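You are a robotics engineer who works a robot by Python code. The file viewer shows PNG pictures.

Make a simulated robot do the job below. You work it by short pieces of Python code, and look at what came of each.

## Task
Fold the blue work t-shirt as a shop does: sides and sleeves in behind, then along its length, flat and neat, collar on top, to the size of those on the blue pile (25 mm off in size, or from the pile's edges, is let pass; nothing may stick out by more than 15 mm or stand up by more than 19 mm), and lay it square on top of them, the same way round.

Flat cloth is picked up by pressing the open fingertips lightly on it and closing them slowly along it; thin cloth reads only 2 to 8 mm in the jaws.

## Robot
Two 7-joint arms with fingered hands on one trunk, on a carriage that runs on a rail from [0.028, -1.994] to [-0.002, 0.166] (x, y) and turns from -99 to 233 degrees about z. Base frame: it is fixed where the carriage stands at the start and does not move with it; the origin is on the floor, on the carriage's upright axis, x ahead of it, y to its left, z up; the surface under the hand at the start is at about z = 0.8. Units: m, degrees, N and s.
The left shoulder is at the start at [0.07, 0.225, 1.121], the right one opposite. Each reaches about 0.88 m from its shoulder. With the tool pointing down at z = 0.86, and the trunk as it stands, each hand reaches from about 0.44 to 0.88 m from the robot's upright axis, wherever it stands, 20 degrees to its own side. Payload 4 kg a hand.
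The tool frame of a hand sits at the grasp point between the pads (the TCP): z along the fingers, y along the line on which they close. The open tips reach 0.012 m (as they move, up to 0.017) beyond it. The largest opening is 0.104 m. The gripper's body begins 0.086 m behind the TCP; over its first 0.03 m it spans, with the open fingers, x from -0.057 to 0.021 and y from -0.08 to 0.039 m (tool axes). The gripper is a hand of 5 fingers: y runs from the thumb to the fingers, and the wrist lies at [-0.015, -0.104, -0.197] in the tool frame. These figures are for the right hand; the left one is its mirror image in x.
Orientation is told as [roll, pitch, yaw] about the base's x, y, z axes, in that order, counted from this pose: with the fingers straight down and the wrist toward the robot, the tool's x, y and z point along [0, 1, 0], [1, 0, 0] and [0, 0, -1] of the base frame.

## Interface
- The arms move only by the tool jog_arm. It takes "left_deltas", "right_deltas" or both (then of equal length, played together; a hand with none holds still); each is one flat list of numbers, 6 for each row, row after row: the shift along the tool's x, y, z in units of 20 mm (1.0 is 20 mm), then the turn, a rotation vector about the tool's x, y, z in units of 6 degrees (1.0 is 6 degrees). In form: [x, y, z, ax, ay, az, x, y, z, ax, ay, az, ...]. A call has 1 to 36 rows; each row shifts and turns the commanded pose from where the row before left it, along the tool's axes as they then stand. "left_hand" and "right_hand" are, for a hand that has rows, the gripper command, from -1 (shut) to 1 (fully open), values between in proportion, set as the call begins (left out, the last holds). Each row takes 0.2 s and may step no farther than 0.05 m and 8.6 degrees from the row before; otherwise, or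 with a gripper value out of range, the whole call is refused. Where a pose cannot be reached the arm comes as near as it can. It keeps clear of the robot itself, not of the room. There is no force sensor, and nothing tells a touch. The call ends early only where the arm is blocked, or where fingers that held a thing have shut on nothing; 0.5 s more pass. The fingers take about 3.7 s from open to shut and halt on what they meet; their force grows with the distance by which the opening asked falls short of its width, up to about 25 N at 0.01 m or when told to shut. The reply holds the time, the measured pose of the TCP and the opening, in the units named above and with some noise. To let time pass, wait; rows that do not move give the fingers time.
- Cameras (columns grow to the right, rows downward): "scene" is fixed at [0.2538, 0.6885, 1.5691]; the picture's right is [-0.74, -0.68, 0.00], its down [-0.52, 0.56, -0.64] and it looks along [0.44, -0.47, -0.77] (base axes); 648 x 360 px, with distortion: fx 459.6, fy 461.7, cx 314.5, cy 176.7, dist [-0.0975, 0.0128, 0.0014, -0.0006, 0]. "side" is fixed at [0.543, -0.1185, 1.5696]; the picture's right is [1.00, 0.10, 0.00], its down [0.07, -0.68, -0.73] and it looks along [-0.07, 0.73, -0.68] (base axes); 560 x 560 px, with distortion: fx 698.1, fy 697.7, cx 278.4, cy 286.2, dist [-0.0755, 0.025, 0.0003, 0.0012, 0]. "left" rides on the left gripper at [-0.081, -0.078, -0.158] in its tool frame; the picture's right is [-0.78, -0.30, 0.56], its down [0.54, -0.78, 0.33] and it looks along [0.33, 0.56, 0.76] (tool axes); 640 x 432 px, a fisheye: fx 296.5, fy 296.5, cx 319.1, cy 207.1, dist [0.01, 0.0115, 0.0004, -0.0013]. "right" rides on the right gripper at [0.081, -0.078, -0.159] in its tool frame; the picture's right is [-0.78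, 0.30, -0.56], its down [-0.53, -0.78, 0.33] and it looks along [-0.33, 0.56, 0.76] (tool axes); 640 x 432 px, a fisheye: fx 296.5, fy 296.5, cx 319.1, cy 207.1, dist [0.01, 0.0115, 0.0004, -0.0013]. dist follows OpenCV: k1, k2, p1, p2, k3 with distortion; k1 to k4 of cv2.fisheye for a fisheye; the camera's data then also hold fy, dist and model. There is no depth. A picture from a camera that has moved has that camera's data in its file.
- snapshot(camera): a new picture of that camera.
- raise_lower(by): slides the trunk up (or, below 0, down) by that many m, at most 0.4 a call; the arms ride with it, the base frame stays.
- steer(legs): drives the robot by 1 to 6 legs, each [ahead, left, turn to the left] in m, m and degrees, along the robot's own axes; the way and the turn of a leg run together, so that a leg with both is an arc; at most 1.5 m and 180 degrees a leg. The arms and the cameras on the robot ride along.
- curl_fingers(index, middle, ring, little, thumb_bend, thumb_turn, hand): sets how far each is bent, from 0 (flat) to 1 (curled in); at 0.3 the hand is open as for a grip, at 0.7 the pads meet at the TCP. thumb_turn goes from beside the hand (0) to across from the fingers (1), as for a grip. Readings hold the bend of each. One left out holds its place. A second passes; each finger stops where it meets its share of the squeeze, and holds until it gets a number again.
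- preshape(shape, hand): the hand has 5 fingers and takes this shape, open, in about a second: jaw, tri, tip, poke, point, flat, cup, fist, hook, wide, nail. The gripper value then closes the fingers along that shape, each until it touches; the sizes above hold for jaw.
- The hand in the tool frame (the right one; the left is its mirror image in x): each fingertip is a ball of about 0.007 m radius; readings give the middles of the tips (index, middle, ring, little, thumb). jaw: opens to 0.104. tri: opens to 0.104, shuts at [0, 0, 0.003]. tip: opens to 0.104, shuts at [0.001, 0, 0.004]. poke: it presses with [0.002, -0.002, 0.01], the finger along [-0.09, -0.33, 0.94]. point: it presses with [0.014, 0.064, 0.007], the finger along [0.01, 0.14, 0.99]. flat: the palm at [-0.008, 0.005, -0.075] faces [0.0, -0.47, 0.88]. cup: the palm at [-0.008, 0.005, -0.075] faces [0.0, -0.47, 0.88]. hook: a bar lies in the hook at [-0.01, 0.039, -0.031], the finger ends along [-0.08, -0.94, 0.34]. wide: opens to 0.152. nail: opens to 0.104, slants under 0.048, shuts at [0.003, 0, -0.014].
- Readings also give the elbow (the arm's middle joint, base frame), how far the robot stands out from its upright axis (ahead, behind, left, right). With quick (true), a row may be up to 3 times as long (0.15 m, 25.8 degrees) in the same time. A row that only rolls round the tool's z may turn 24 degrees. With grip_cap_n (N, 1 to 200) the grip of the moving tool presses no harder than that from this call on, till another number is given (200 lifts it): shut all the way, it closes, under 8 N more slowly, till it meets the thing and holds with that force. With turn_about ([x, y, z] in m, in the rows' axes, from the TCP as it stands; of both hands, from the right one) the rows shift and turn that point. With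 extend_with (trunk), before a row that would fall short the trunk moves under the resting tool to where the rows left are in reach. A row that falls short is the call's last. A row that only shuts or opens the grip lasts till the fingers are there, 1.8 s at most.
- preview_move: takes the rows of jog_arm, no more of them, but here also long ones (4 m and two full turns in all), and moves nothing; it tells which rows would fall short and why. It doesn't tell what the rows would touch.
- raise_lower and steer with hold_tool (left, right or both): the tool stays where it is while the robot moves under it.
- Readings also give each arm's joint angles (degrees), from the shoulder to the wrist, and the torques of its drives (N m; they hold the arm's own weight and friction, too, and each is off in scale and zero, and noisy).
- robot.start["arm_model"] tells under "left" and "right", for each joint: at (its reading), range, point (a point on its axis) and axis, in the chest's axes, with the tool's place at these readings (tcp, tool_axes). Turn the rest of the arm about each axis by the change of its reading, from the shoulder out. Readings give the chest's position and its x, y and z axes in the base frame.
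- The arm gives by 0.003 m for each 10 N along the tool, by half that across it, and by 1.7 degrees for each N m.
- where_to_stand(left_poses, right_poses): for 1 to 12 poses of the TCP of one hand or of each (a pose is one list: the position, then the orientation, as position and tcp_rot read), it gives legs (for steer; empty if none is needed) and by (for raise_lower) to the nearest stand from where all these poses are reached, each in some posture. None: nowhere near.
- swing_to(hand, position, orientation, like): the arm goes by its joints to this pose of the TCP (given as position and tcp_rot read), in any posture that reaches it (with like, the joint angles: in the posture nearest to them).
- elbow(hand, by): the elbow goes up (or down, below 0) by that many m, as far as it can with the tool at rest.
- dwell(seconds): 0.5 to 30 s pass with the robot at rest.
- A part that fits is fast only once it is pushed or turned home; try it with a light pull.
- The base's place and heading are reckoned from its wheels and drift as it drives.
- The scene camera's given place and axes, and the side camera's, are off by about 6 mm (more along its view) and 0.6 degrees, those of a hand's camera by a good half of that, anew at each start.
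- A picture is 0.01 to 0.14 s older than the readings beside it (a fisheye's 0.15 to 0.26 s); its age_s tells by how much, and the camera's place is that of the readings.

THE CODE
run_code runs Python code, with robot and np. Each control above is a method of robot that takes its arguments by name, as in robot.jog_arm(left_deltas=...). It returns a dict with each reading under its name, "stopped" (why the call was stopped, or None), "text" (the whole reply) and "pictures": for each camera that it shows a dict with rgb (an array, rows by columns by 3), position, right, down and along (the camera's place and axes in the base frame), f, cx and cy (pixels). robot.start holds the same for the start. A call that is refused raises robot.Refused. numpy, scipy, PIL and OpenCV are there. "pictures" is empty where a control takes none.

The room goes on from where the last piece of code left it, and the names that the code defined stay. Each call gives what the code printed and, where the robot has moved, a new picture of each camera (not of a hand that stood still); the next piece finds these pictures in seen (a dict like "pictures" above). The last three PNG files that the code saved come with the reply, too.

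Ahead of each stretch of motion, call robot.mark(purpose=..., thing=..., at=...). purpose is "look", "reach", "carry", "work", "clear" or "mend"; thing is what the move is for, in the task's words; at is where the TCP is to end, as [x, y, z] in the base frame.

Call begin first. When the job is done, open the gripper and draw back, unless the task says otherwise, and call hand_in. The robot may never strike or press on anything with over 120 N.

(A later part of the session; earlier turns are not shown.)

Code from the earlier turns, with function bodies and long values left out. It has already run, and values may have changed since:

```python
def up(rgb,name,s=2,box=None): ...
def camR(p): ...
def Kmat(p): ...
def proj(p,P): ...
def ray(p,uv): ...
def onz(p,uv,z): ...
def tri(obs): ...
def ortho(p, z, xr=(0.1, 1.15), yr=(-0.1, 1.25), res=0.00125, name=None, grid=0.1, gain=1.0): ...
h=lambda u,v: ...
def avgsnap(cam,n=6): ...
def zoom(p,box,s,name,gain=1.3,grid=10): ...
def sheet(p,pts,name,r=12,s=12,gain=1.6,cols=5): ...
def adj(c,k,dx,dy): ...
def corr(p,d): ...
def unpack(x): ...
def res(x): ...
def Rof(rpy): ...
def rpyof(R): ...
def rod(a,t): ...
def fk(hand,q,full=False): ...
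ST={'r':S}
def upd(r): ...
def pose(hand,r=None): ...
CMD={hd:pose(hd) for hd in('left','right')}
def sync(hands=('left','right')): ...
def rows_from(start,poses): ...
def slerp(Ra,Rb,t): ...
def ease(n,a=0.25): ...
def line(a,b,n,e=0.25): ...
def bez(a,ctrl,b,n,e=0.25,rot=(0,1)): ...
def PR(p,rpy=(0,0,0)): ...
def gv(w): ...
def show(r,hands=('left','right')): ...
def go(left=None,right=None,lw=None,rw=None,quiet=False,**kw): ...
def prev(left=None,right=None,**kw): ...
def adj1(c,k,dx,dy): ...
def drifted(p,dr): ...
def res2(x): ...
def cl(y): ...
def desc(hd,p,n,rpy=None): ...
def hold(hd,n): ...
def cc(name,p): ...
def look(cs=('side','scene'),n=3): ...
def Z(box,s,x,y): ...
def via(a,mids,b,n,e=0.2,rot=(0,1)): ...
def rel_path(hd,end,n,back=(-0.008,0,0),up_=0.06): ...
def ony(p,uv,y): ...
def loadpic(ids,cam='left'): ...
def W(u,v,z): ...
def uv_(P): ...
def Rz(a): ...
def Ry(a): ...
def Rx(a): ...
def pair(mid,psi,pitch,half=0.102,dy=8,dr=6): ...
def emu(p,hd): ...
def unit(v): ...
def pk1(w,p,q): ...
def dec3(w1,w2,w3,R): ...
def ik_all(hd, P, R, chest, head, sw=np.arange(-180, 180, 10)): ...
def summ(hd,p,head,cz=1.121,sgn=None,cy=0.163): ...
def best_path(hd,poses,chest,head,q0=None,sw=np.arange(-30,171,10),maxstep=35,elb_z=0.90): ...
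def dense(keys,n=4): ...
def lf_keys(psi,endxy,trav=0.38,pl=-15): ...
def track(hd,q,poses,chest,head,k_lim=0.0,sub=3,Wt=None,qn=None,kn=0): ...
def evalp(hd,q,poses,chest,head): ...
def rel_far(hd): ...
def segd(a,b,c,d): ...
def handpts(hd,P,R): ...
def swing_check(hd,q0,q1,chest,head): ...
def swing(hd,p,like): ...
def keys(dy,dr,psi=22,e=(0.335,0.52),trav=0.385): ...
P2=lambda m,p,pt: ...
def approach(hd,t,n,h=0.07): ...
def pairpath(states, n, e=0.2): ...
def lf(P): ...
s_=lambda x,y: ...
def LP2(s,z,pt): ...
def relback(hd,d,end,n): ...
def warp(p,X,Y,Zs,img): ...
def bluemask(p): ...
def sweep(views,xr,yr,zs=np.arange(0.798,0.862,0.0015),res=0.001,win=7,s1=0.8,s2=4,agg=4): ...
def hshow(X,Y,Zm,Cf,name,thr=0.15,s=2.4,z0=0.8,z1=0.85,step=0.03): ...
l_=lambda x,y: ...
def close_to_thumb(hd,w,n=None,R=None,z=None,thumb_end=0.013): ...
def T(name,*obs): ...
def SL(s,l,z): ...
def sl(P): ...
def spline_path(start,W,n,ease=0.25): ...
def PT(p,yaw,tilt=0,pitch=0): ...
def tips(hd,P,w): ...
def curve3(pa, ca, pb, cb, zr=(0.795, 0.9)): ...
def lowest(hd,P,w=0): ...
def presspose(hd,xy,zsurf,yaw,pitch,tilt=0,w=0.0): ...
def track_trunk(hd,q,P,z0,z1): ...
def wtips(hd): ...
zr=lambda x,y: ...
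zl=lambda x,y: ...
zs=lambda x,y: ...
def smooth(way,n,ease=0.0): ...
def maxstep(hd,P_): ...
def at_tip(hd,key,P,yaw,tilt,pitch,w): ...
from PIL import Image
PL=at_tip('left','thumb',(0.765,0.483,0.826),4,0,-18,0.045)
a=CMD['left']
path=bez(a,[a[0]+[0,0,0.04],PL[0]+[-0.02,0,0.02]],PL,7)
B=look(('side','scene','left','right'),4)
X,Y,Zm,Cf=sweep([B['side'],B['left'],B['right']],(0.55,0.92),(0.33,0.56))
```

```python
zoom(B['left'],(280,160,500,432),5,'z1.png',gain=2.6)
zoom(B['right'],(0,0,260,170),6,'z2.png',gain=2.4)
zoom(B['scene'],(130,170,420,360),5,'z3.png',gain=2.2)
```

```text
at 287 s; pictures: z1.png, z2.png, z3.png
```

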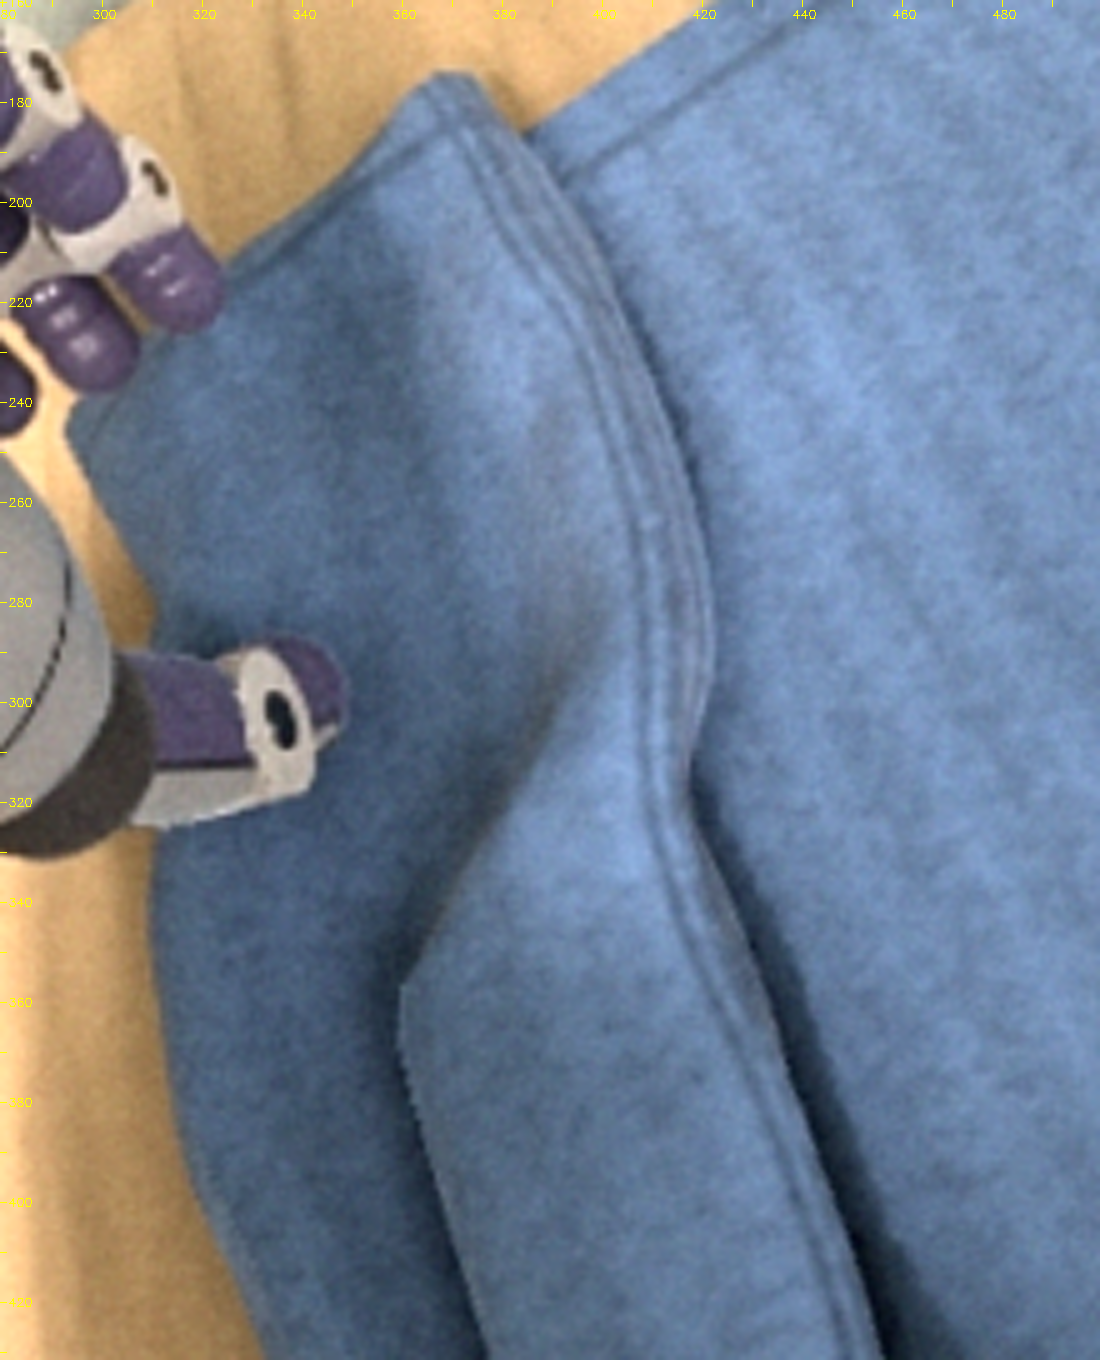

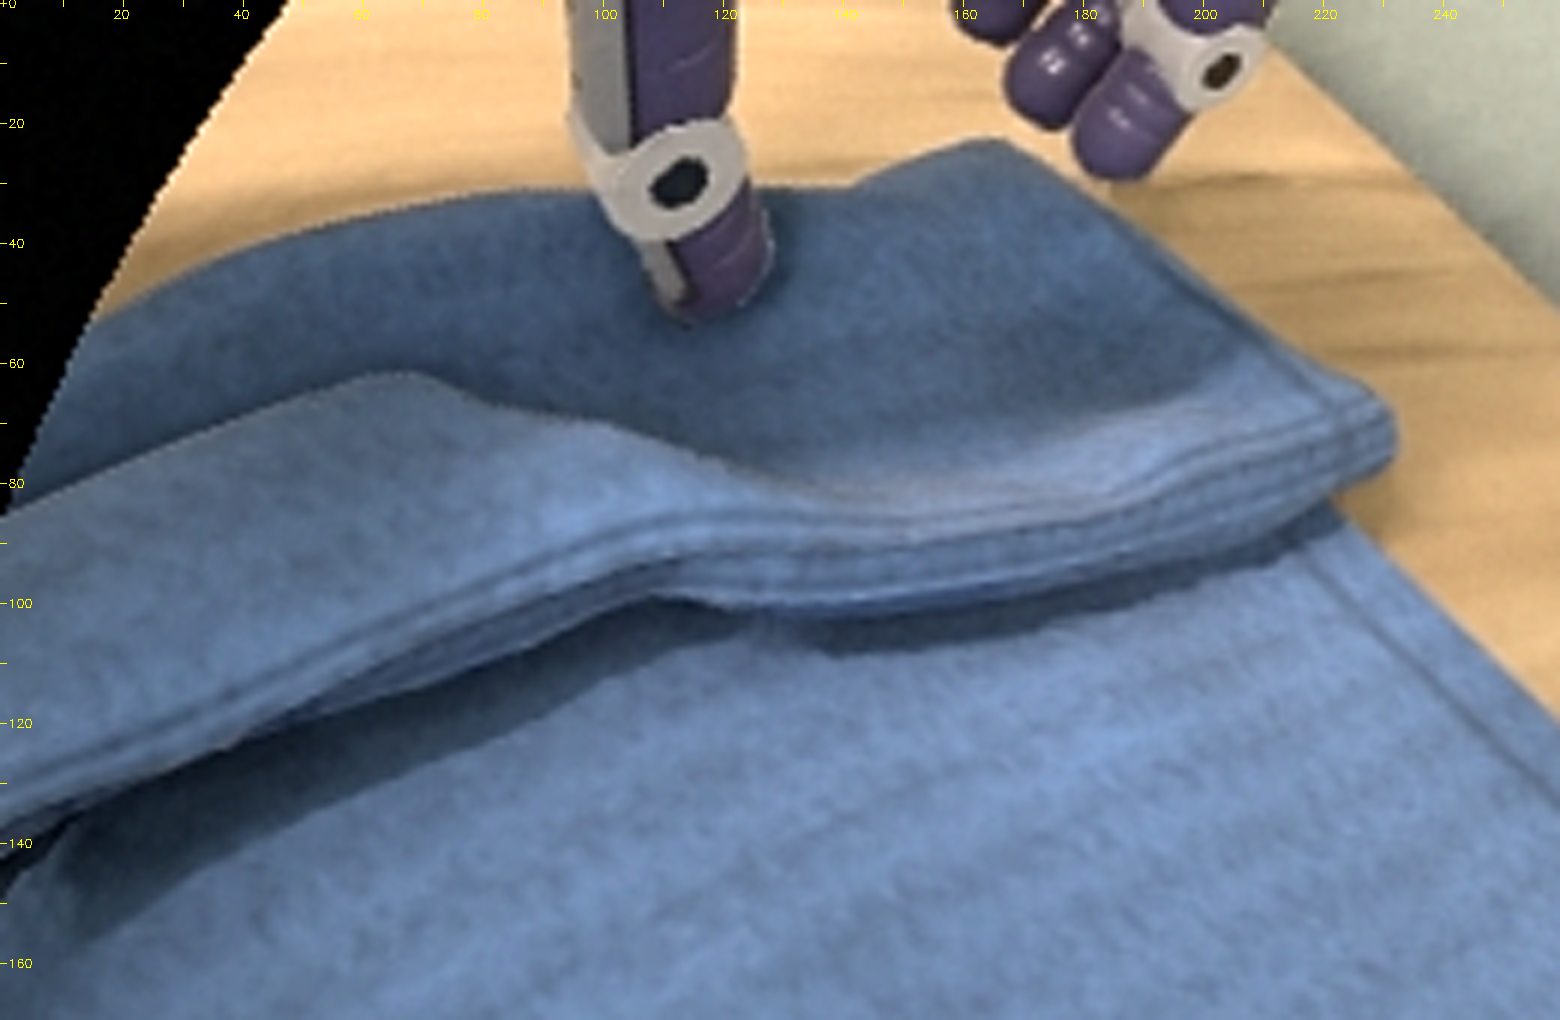

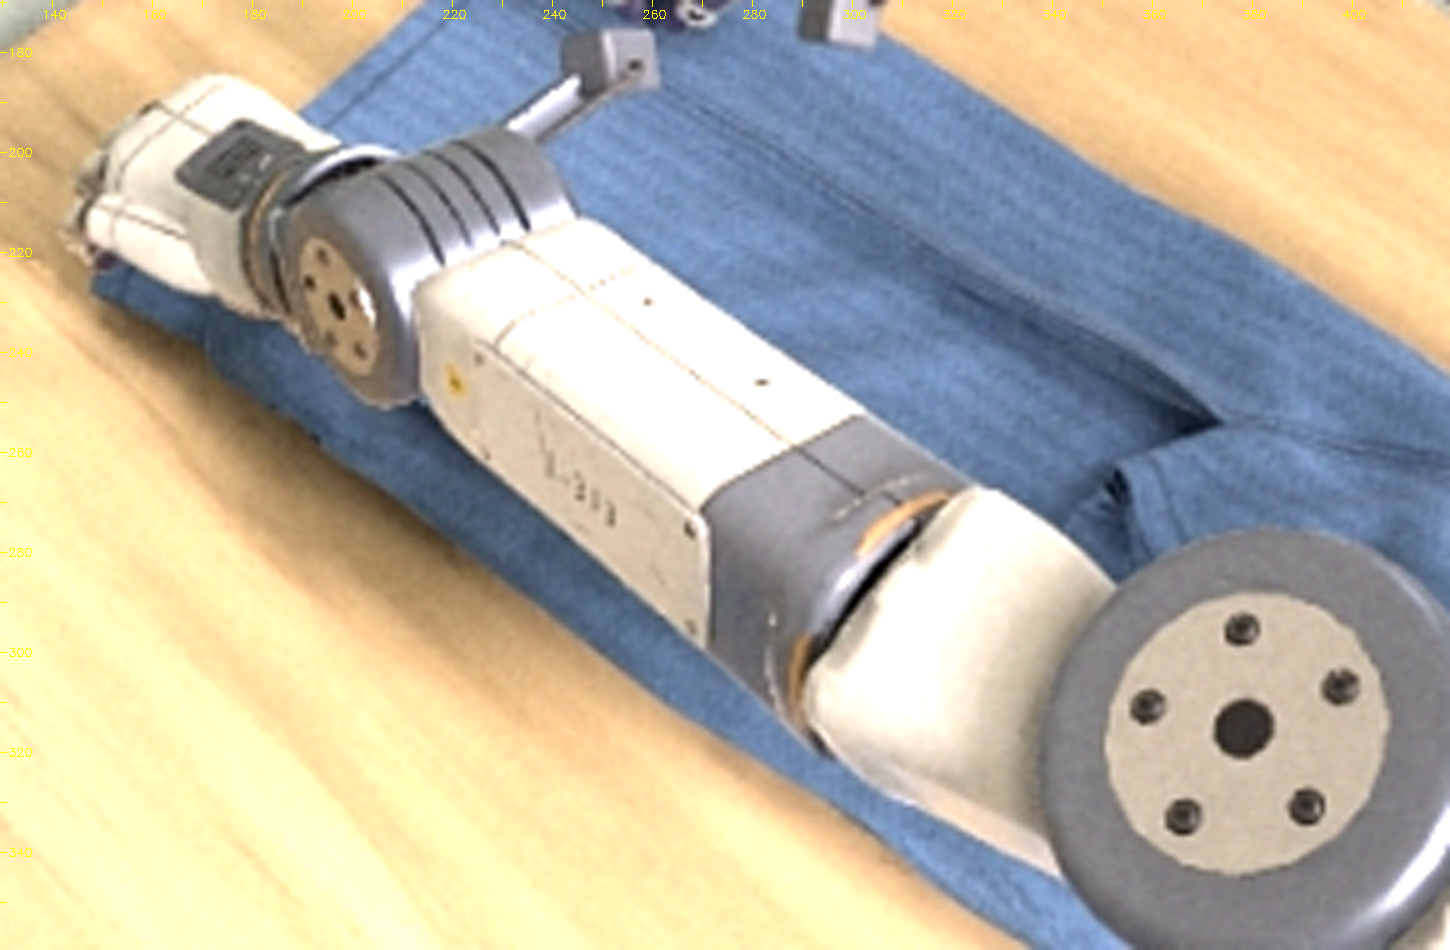

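```python
a=CMD['left']
P1=at_tip('left','thumb',(0.69,0.497,0.8205),-25,0,-20,0.045)
P2=at_tip('left','thumb',(0.69,0.452,0.8195),-25,0,-20,0.045)
path=bez(a,[a[0]+[-0.01,0.012,0.022],P1[0]+[0,0.004,0.03]],P1,8,rot=(0,0.85))+line(P1,P2,5)
print(maxstep('left',path),prev(path,None)[:100])
for p in path: print(tips('left',p,0.045)['thumb'])
robot.mark(purpose='mend',thing='pleat in the left flap of the t-shirt',at=[float(v) for v in P2[0]])
go(left=path)
B=look(('side','left','right'),3)
zoom(B['side'],(220,340,560,500),4.5,'z1.png',gain=1.6)
Image.fromarray(np.hstack([np.clip(B[c]['rgb']*1.9,0,255).astype(np.uint8) for c in ('left','right')])).resize((1920,648),Image.LANCZOS).save('hands.png')
print(wtips('left'))
```

```text
(np.float64(0.014727200341280222), np.float64(5.277307280682151)) every row is in reach
[0.7623 0.4861 0.8301]
[0.7522 0.4914 0.8371]
[0.7386 0.4951 0.8413]
[0.7245 0.4975 0.8427]
[0.7107 0.4988 0.8411]
[0.6982 0.4993 0.8356]
[0.6908 0.4978 0.8258]
[0.69   0.497  0.8205]
[0.69   0.4912 0.8204]
[0.69   0.48   0.8201]
[0.69   0.4689 0.8199]
[0.69   0.4578 0.8196]
[0.69   0.452  0.8195]
t 289.8 stopped None base [-0.0008, 0.1621, 12.4] chest [-0.0033, 0.1627, 1.1991]
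  left [0.7157 0.4389 0.8341] [0.0, -20.2, -24.8] err mm [-0.2 -1.   1. ] w 0.0449 elbow [0.265, 0.582, 1.056] q [62.1, 25.1, -73.7, 53.1, 90.6, -23.0, -27.1]
[[0.7401 0.4211 0.8406]
 [0.7474 0.4363 0.8407]
 [0.7526 0.4521 0.8442]
 [0.7571 0.4676 0.8566]
 [0.6909 0.4502 0.8213]]
at 290 s; pictures: scene, left, side, z1.png, hands.png
```

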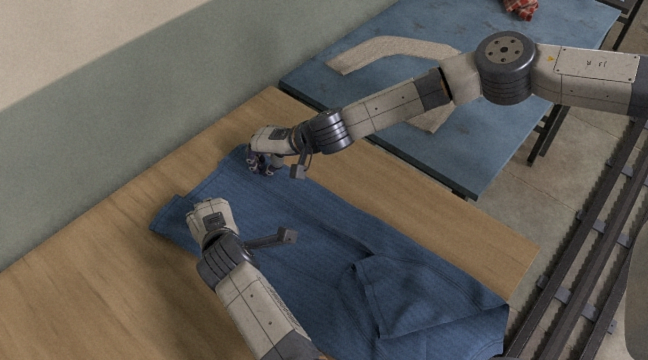

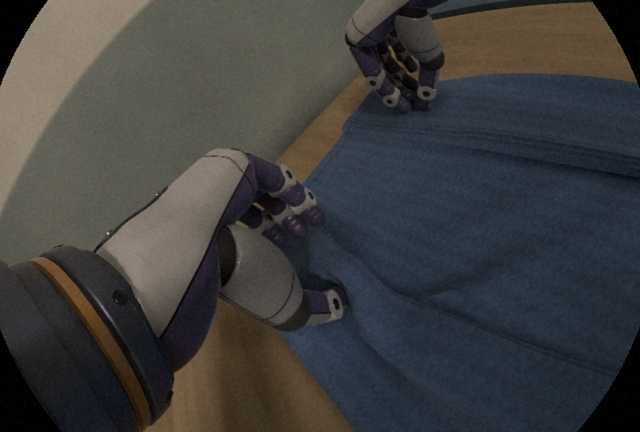

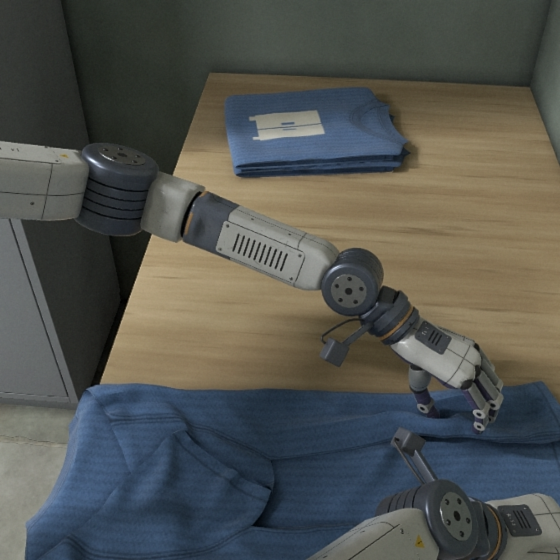

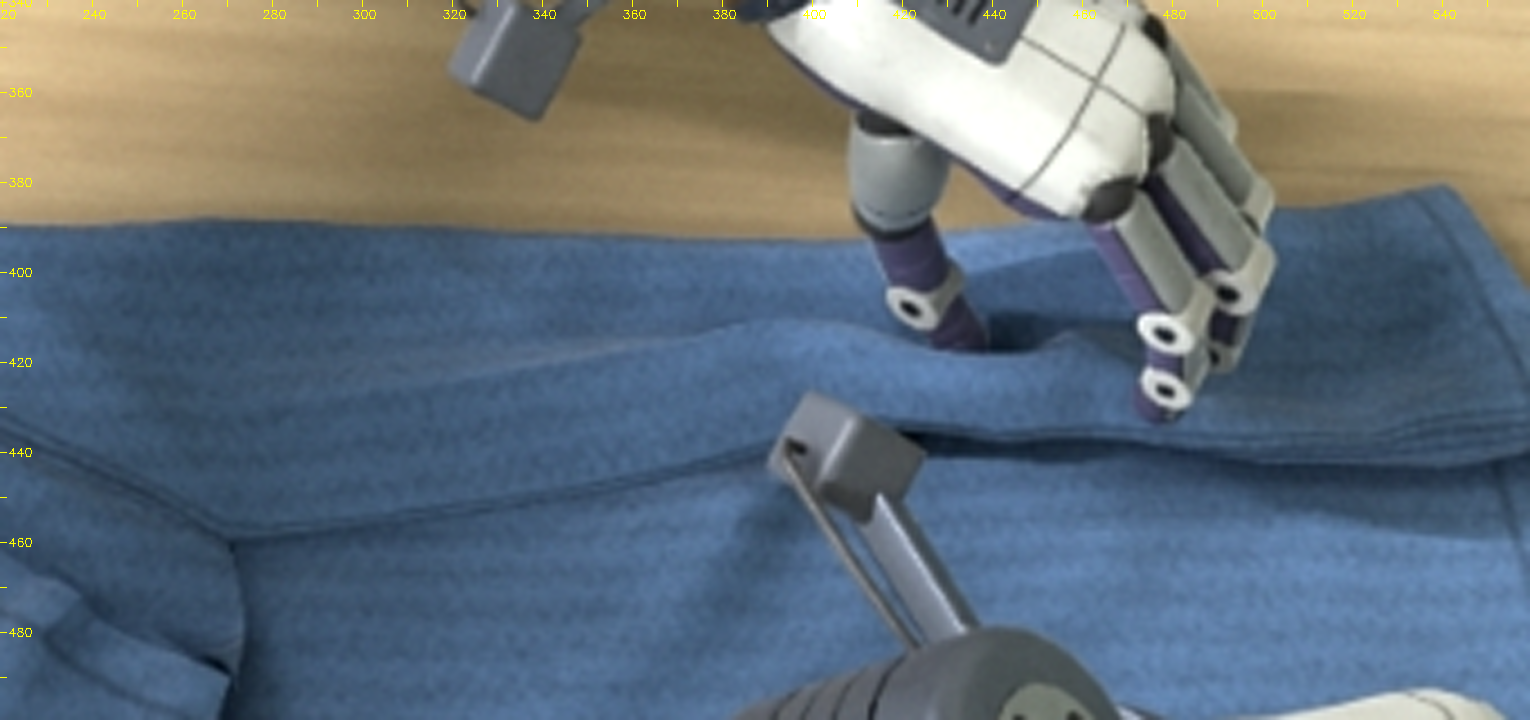

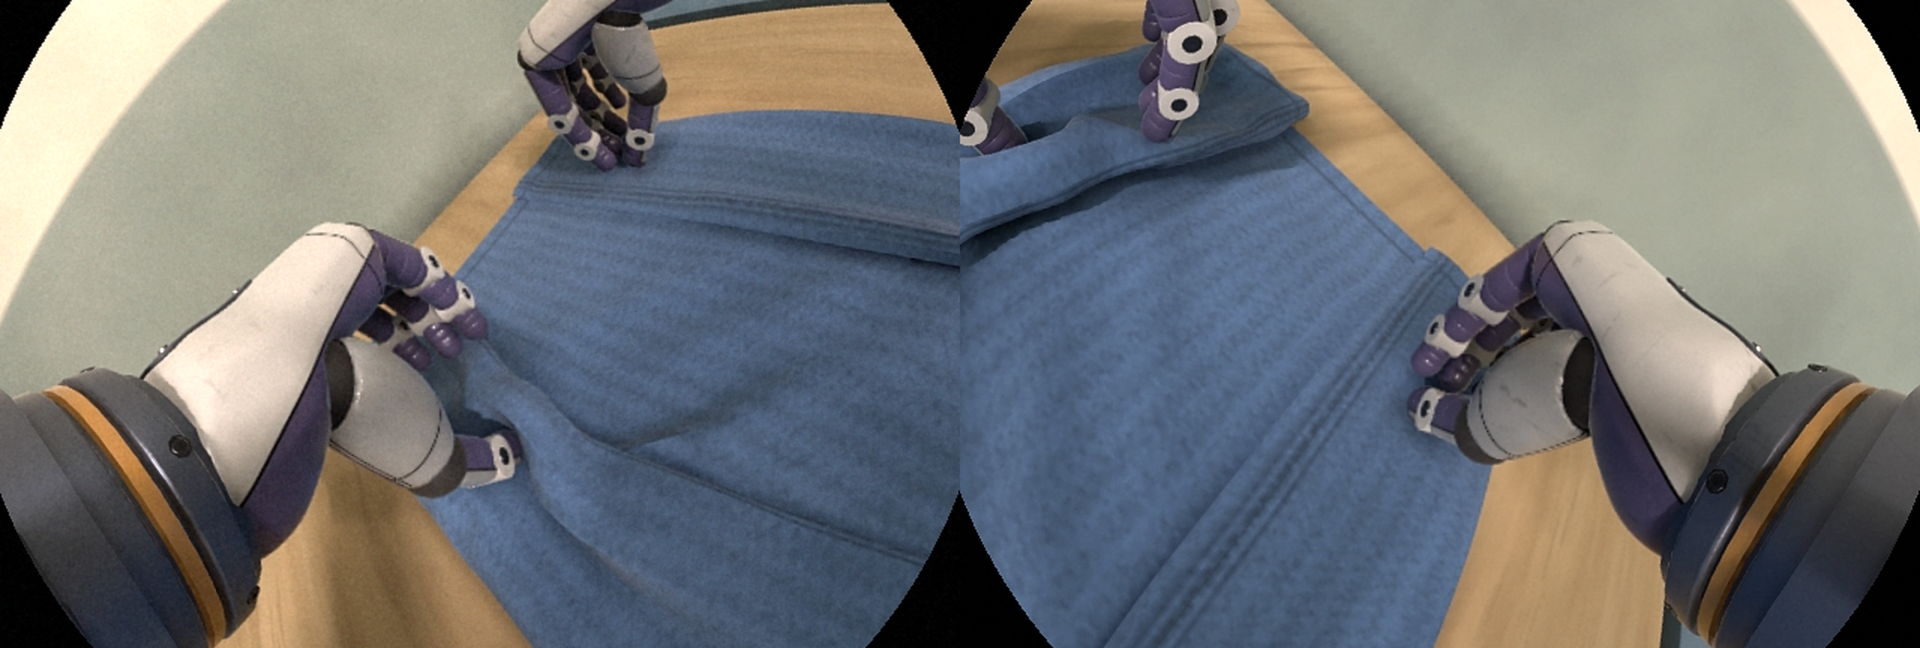

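```python
a=CMD['left']
P3=at_tip('left','thumb',(0.69,0.430,0.8200),-25,0,-20,0.045)
path=line(a,P3,3)
robot.mark(purpose='mend',thing='pleat in the left flap of the t-shirt',at=[float(v) for v in P3[0]])
go(left=path)
B=look(('side','left','right'),3)
zoom(B['side'],(220,340,560,500),4.5,'z1.png',gain=1.6)
Image.fromarray(np.hstack([np.clip(B[c]['rgb']*1.9,0,255).astype(np.uint8) for c in ('left','right')])).resize((1920,648),Image.LANCZOS).save('hands.png')
print(wtips('left'))
```

```text
t 291.2 stopped None base [-0.0008, 0.1621, 12.4] chest [-0.0033, 0.1627, 1.1991]
  left [0.7153 0.4168 0.8346] [0.0, -20.2, -24.9] err mm [-0.6 -1.1  1. ] w 0.0449 elbow [0.269, 0.578, 1.058] q [62.9, 24.2, -76.2, 55.2, 84.8, -21.6, -19.0]
[[0.7396 0.399  0.8411]
 [0.747  0.4141 0.8412]
 [0.7522 0.4299 0.8447]
 [0.7568 0.4454 0.8571]
 [0.6905 0.4281 0.8218]]
at 291 s; pictures: scene, left, side, z1.png, hands.png
```

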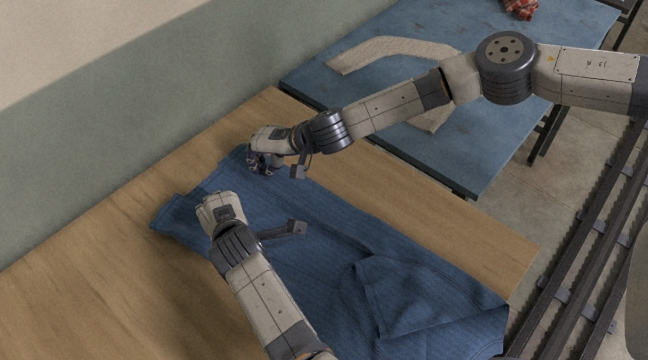

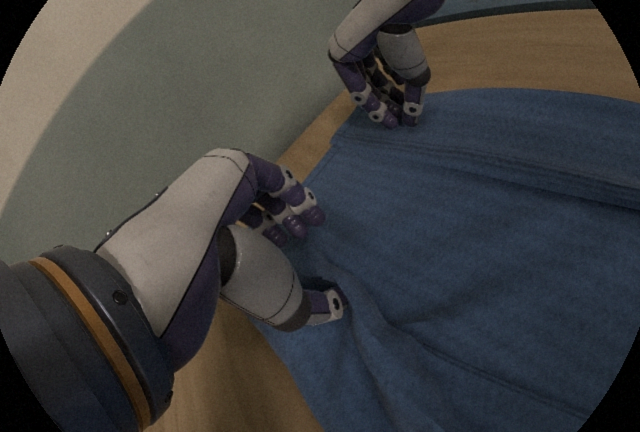

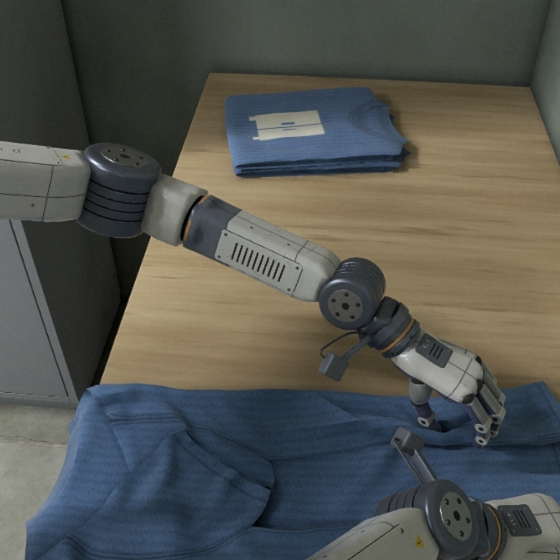

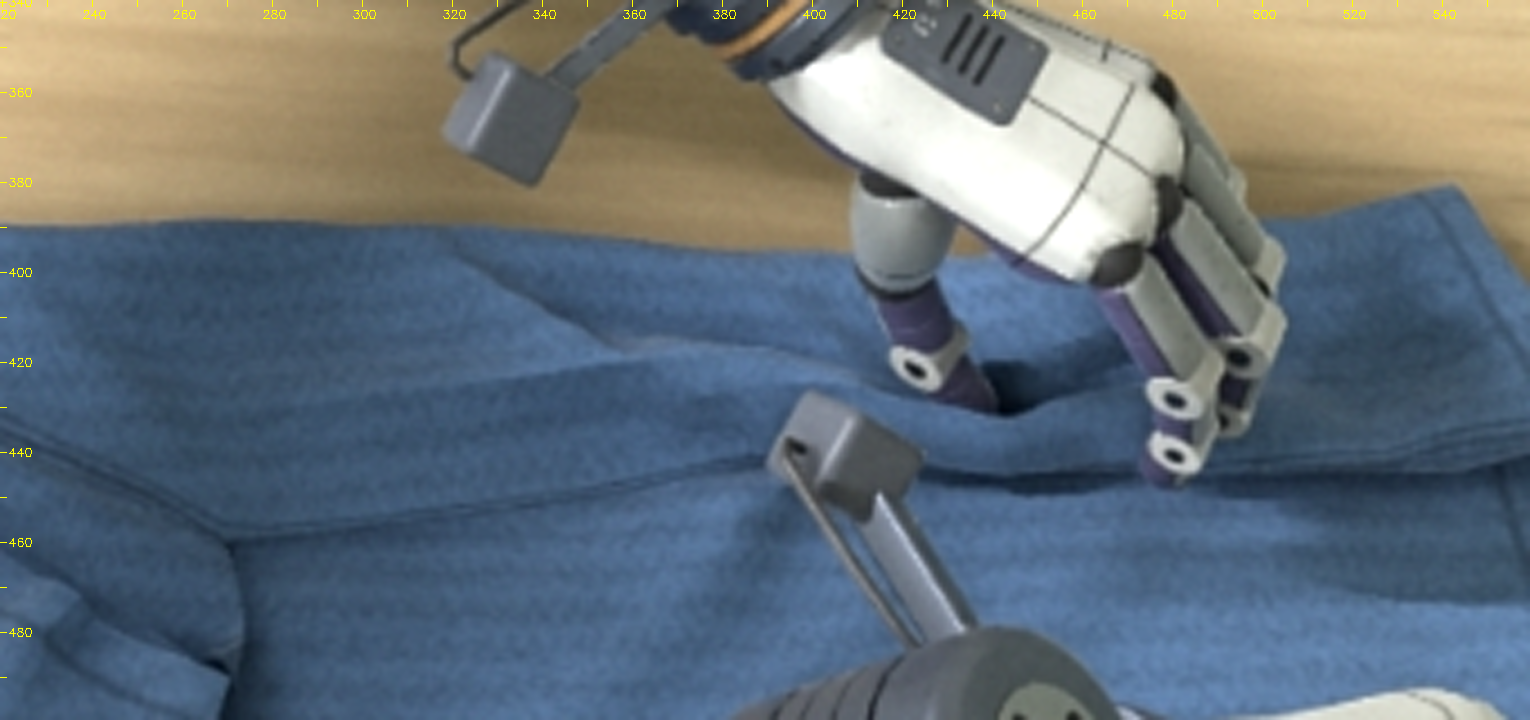

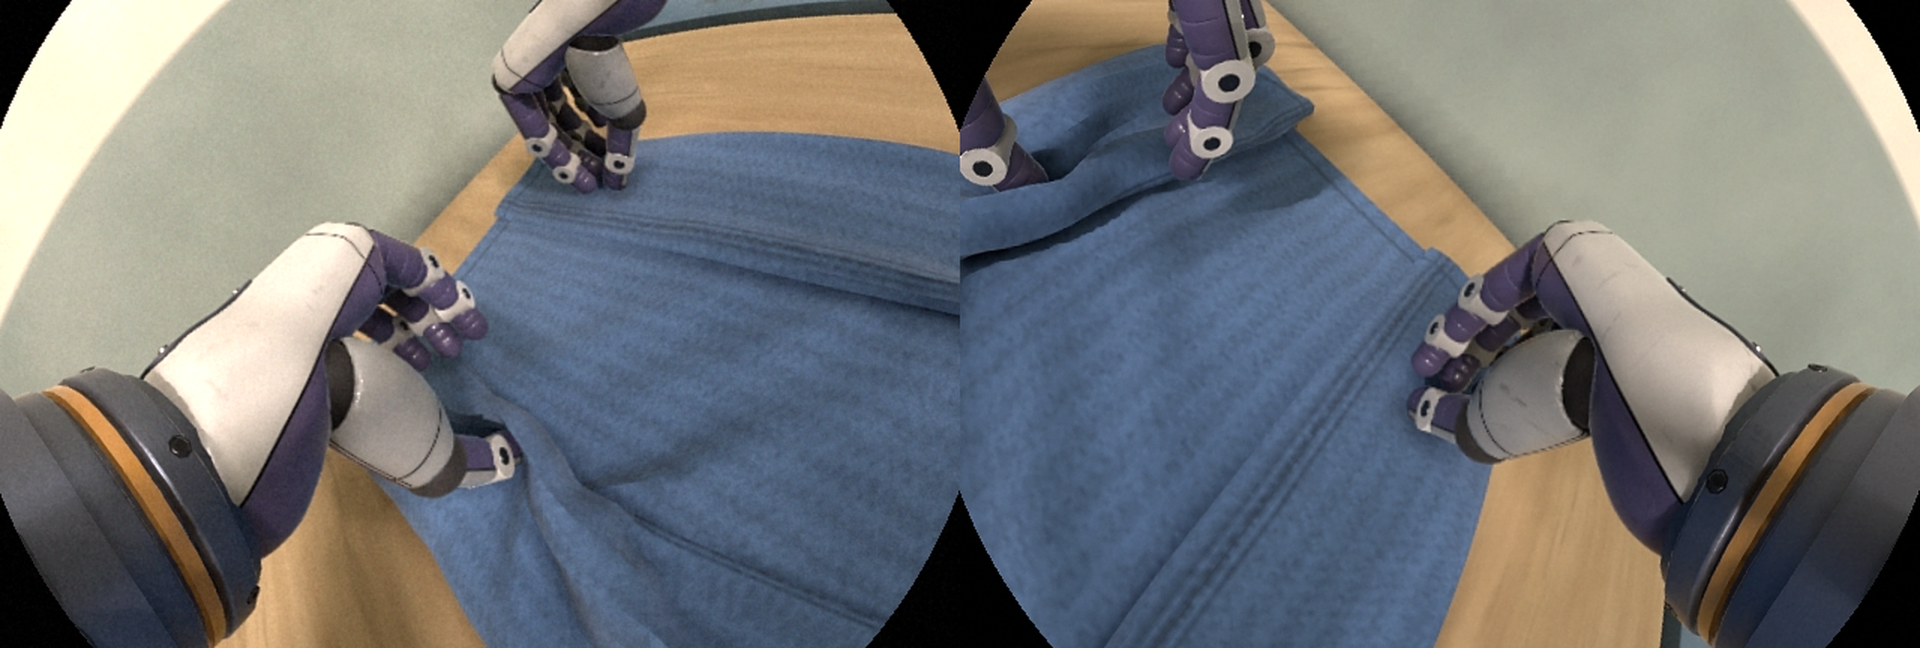

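```python
a=CMD['left']
PL=at_tip('left','thumb',(0.755,0.478,0.838),0,0,-18,0.045)
path=bez(a,[a[0]+[0,0.012,0.035],PL[0]+[-0.02,-0.01,0.01]],PL,8,rot=(0.2,1))
print(maxstep('left',path),prev(path,None)[:100])
robot.mark(purpose='reach',thing='hem end of the blue work t-shirt',at=[float(v) for v in PL[0]])
go(left=path)
B=look(('side','left','right','scene'),4)
zoom(B['side'],(220,340,560,500),4.5,'z1.png',gain=1.6)
Image.fromarray(np.hstack([np.clip(B[c]['rgb']*1.9,0,255).astype(np.uint8) for c in ('left','right')])).resize((1920,648),Image.LANCZOS).save('hands.png')
X,Y,Zm,Cf=sweep([B['side'],B['left'],B['right']],(0.62,0.92),(0.33,0.56))
hshow(X,Y,Zm,Cf,'h.png',s=3,z0=0.8,z1=0.84,step=0.02)
```

```text
(np.float64(0.01601623013122794), np.float64(4.837693503170568)) every row is in reach
t 294.2 stopped None base [-0.0008, 0.1621, 12.4] chest [-0.0032, 0.1628, 1.1999]
  left [0.784  0.4774 0.851 ] [0.0, -18.0, -0.1] err mm [ 0.  -0.6  0.4] w 0.0449 elbow [0.315, 0.518, 1.086] q [69.6, 12.4, -79.5, 33.0, 56.8, -22.7, 20.7]
at 294 s; pictures: scene, left, side, z1.png, hands.png, h.png
```

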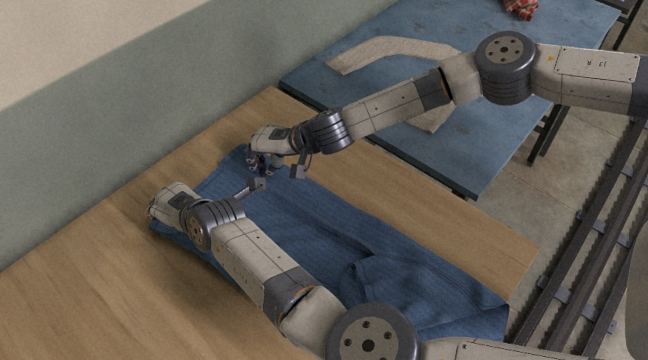

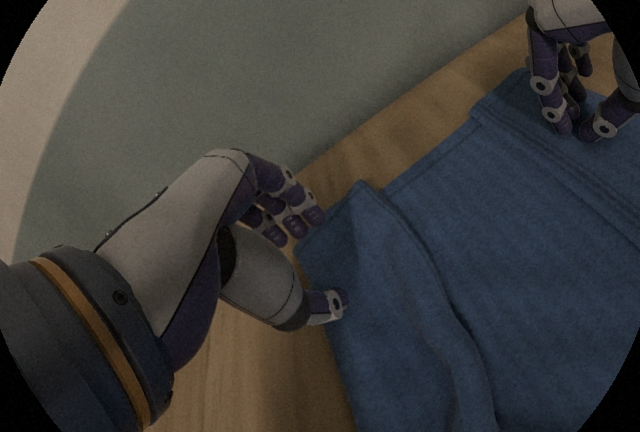

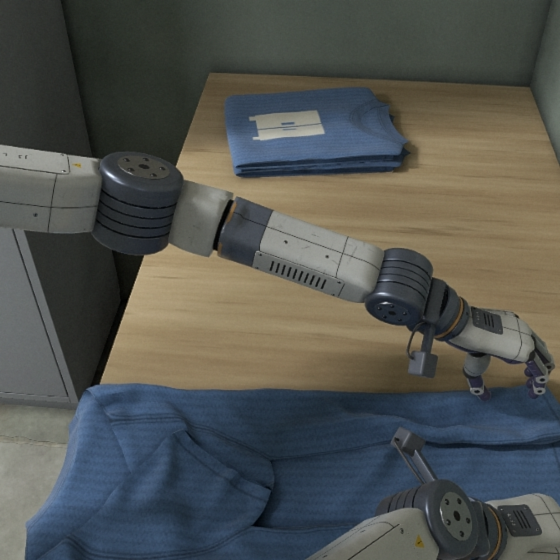

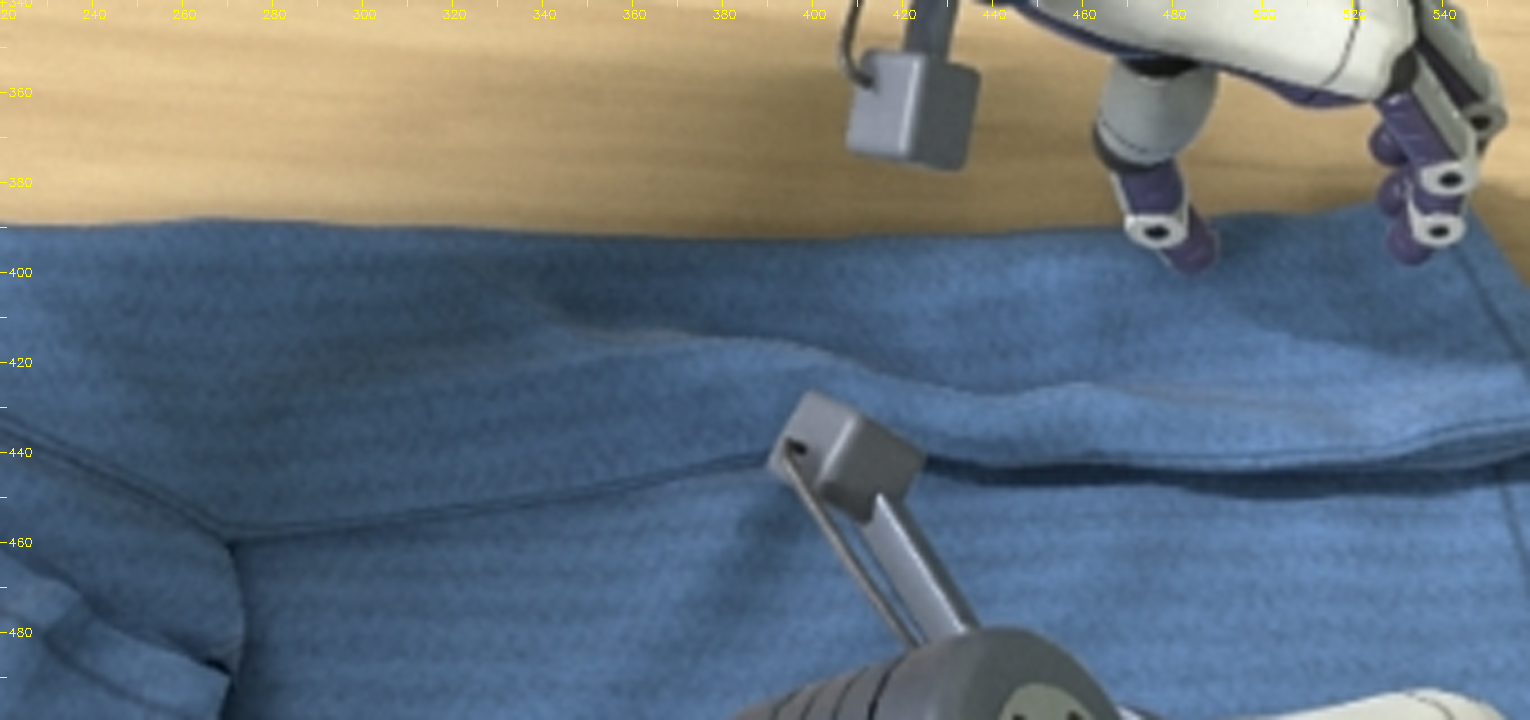

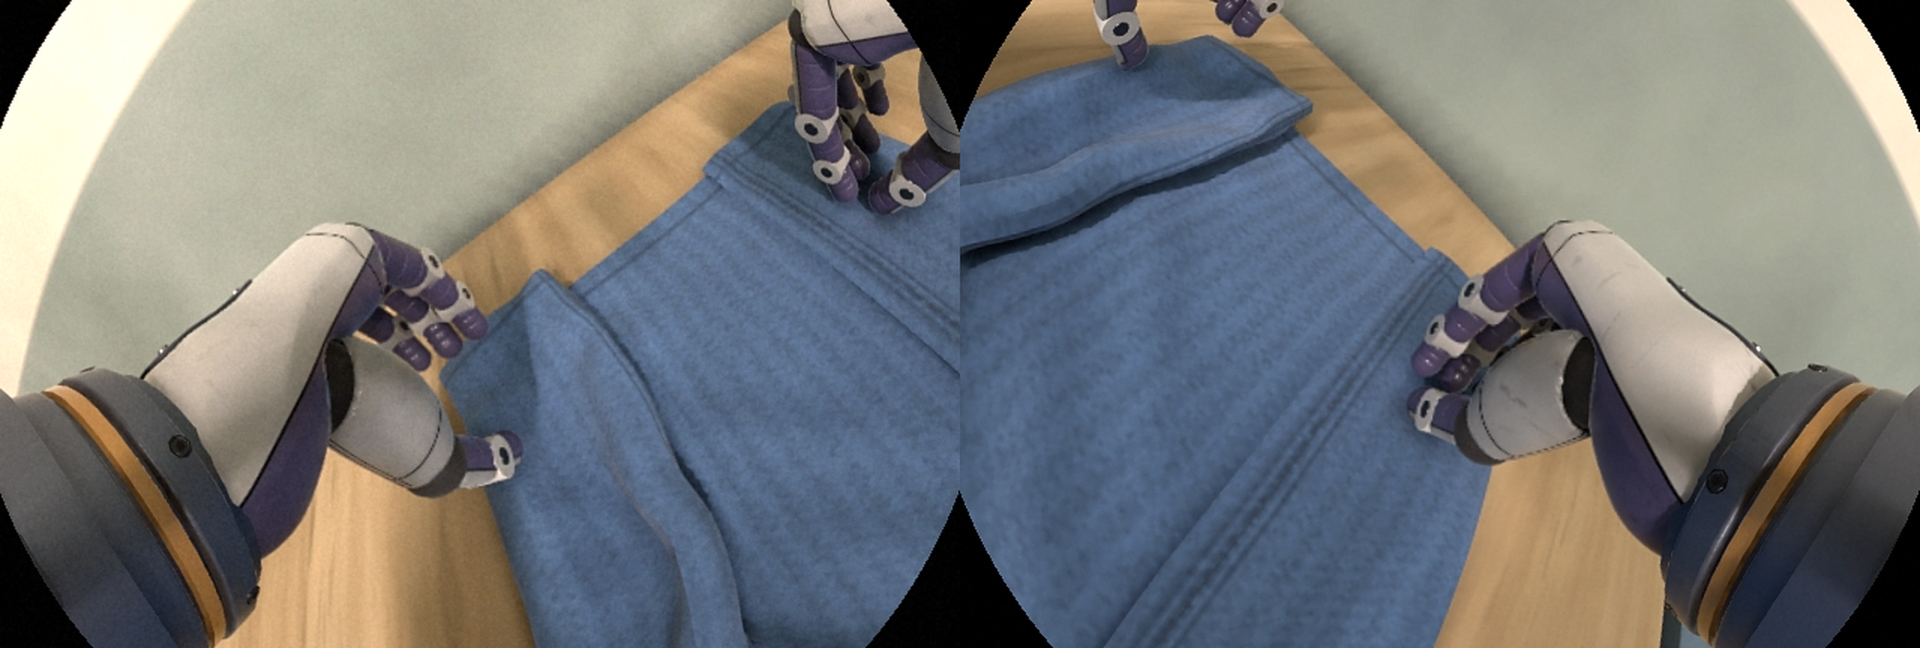

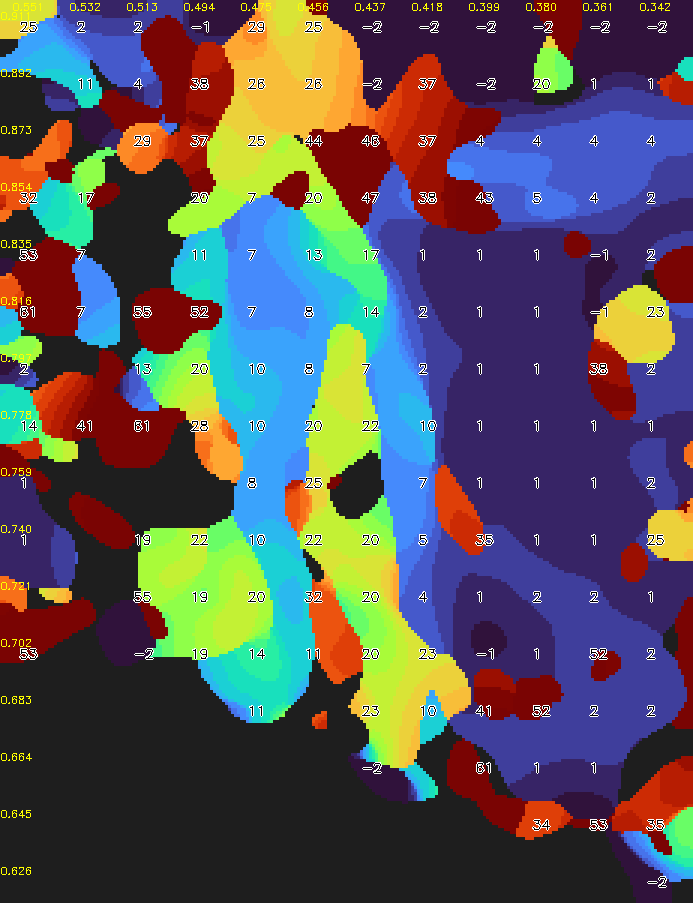

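```python
a=CMD['left']; b=CMD['right']
PLp=at_tip('left','thumb',(0.757,0.478,0.8095),0,0,-18,0.045)
d=np.array([-np.cos(np.radians(4)),-np.sin(np.radians(4)),0])
L=line(a,PLp,4); R=hold('right',4)
L2=(PLp[0]+d*0.04,PLp[1]); R2=(b[0]+d*0.043,b[1])
L+=line(PLp,L2,5); R+=line(b,R2,5)
print(prev(L,R)[:100]); print(wtips('right'))
robot.mark(purpose='work',thing='hem end of the blue work t-shirt',at=[float(v) for v in L2[0]])
go(left=L,right=R)
print(wtips('left')[4],wtips('right')[4])
B=look(('side','left','right','scene'),3)
Image.fromarray(np.hstack([np.clip(B[c]['rgb']*1.9,0,255).astype(np.uint8) for c in ('left','right')])).resize((1920,648),Image.LANCZOS).save('hands.png')
zoom(B['side'],(0,340,560,560),3,'z1.png',gain=1.6)
```

```text
every row is in reach
[[0.7914 0.2829 0.8161]
 [0.7974 0.2666 0.8164]
 [0.8026 0.2518 0.8205]
 [0.807  0.2369 0.8321]
 [0.777  0.2708 0.8122]]
t 296.5 stopped None base [-0.0008, 0.1621, 12.4] chest [-0.0036, 0.1627, 1.1985]
  left [0.7461 0.4736 0.8246] [0.0, -18.0, -0.2] err mm [ 0.  -1.6  2.5] w 0.0451 elbow [0.286, 0.56, 1.066] q [65.5, 20.5, -80.9, 49.2, 39.0, -25.2, 40.4]
  right [0.7418 0.271  0.8178] [-0.2, -16.1, 20.1] err mm [ 0.5 -1.3  1.4] w 0.0037 elbow [0.444, -0.04, 1.112] q [76.0, 14.9, -107.2, 60.9, 27.1, -37.1, 82.2]
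[0.7184 0.4735 0.8129] [0.7344 0.2682 0.8126]
at 297 s; pictures: scene, right, left, side, hands.png, z1.png
```

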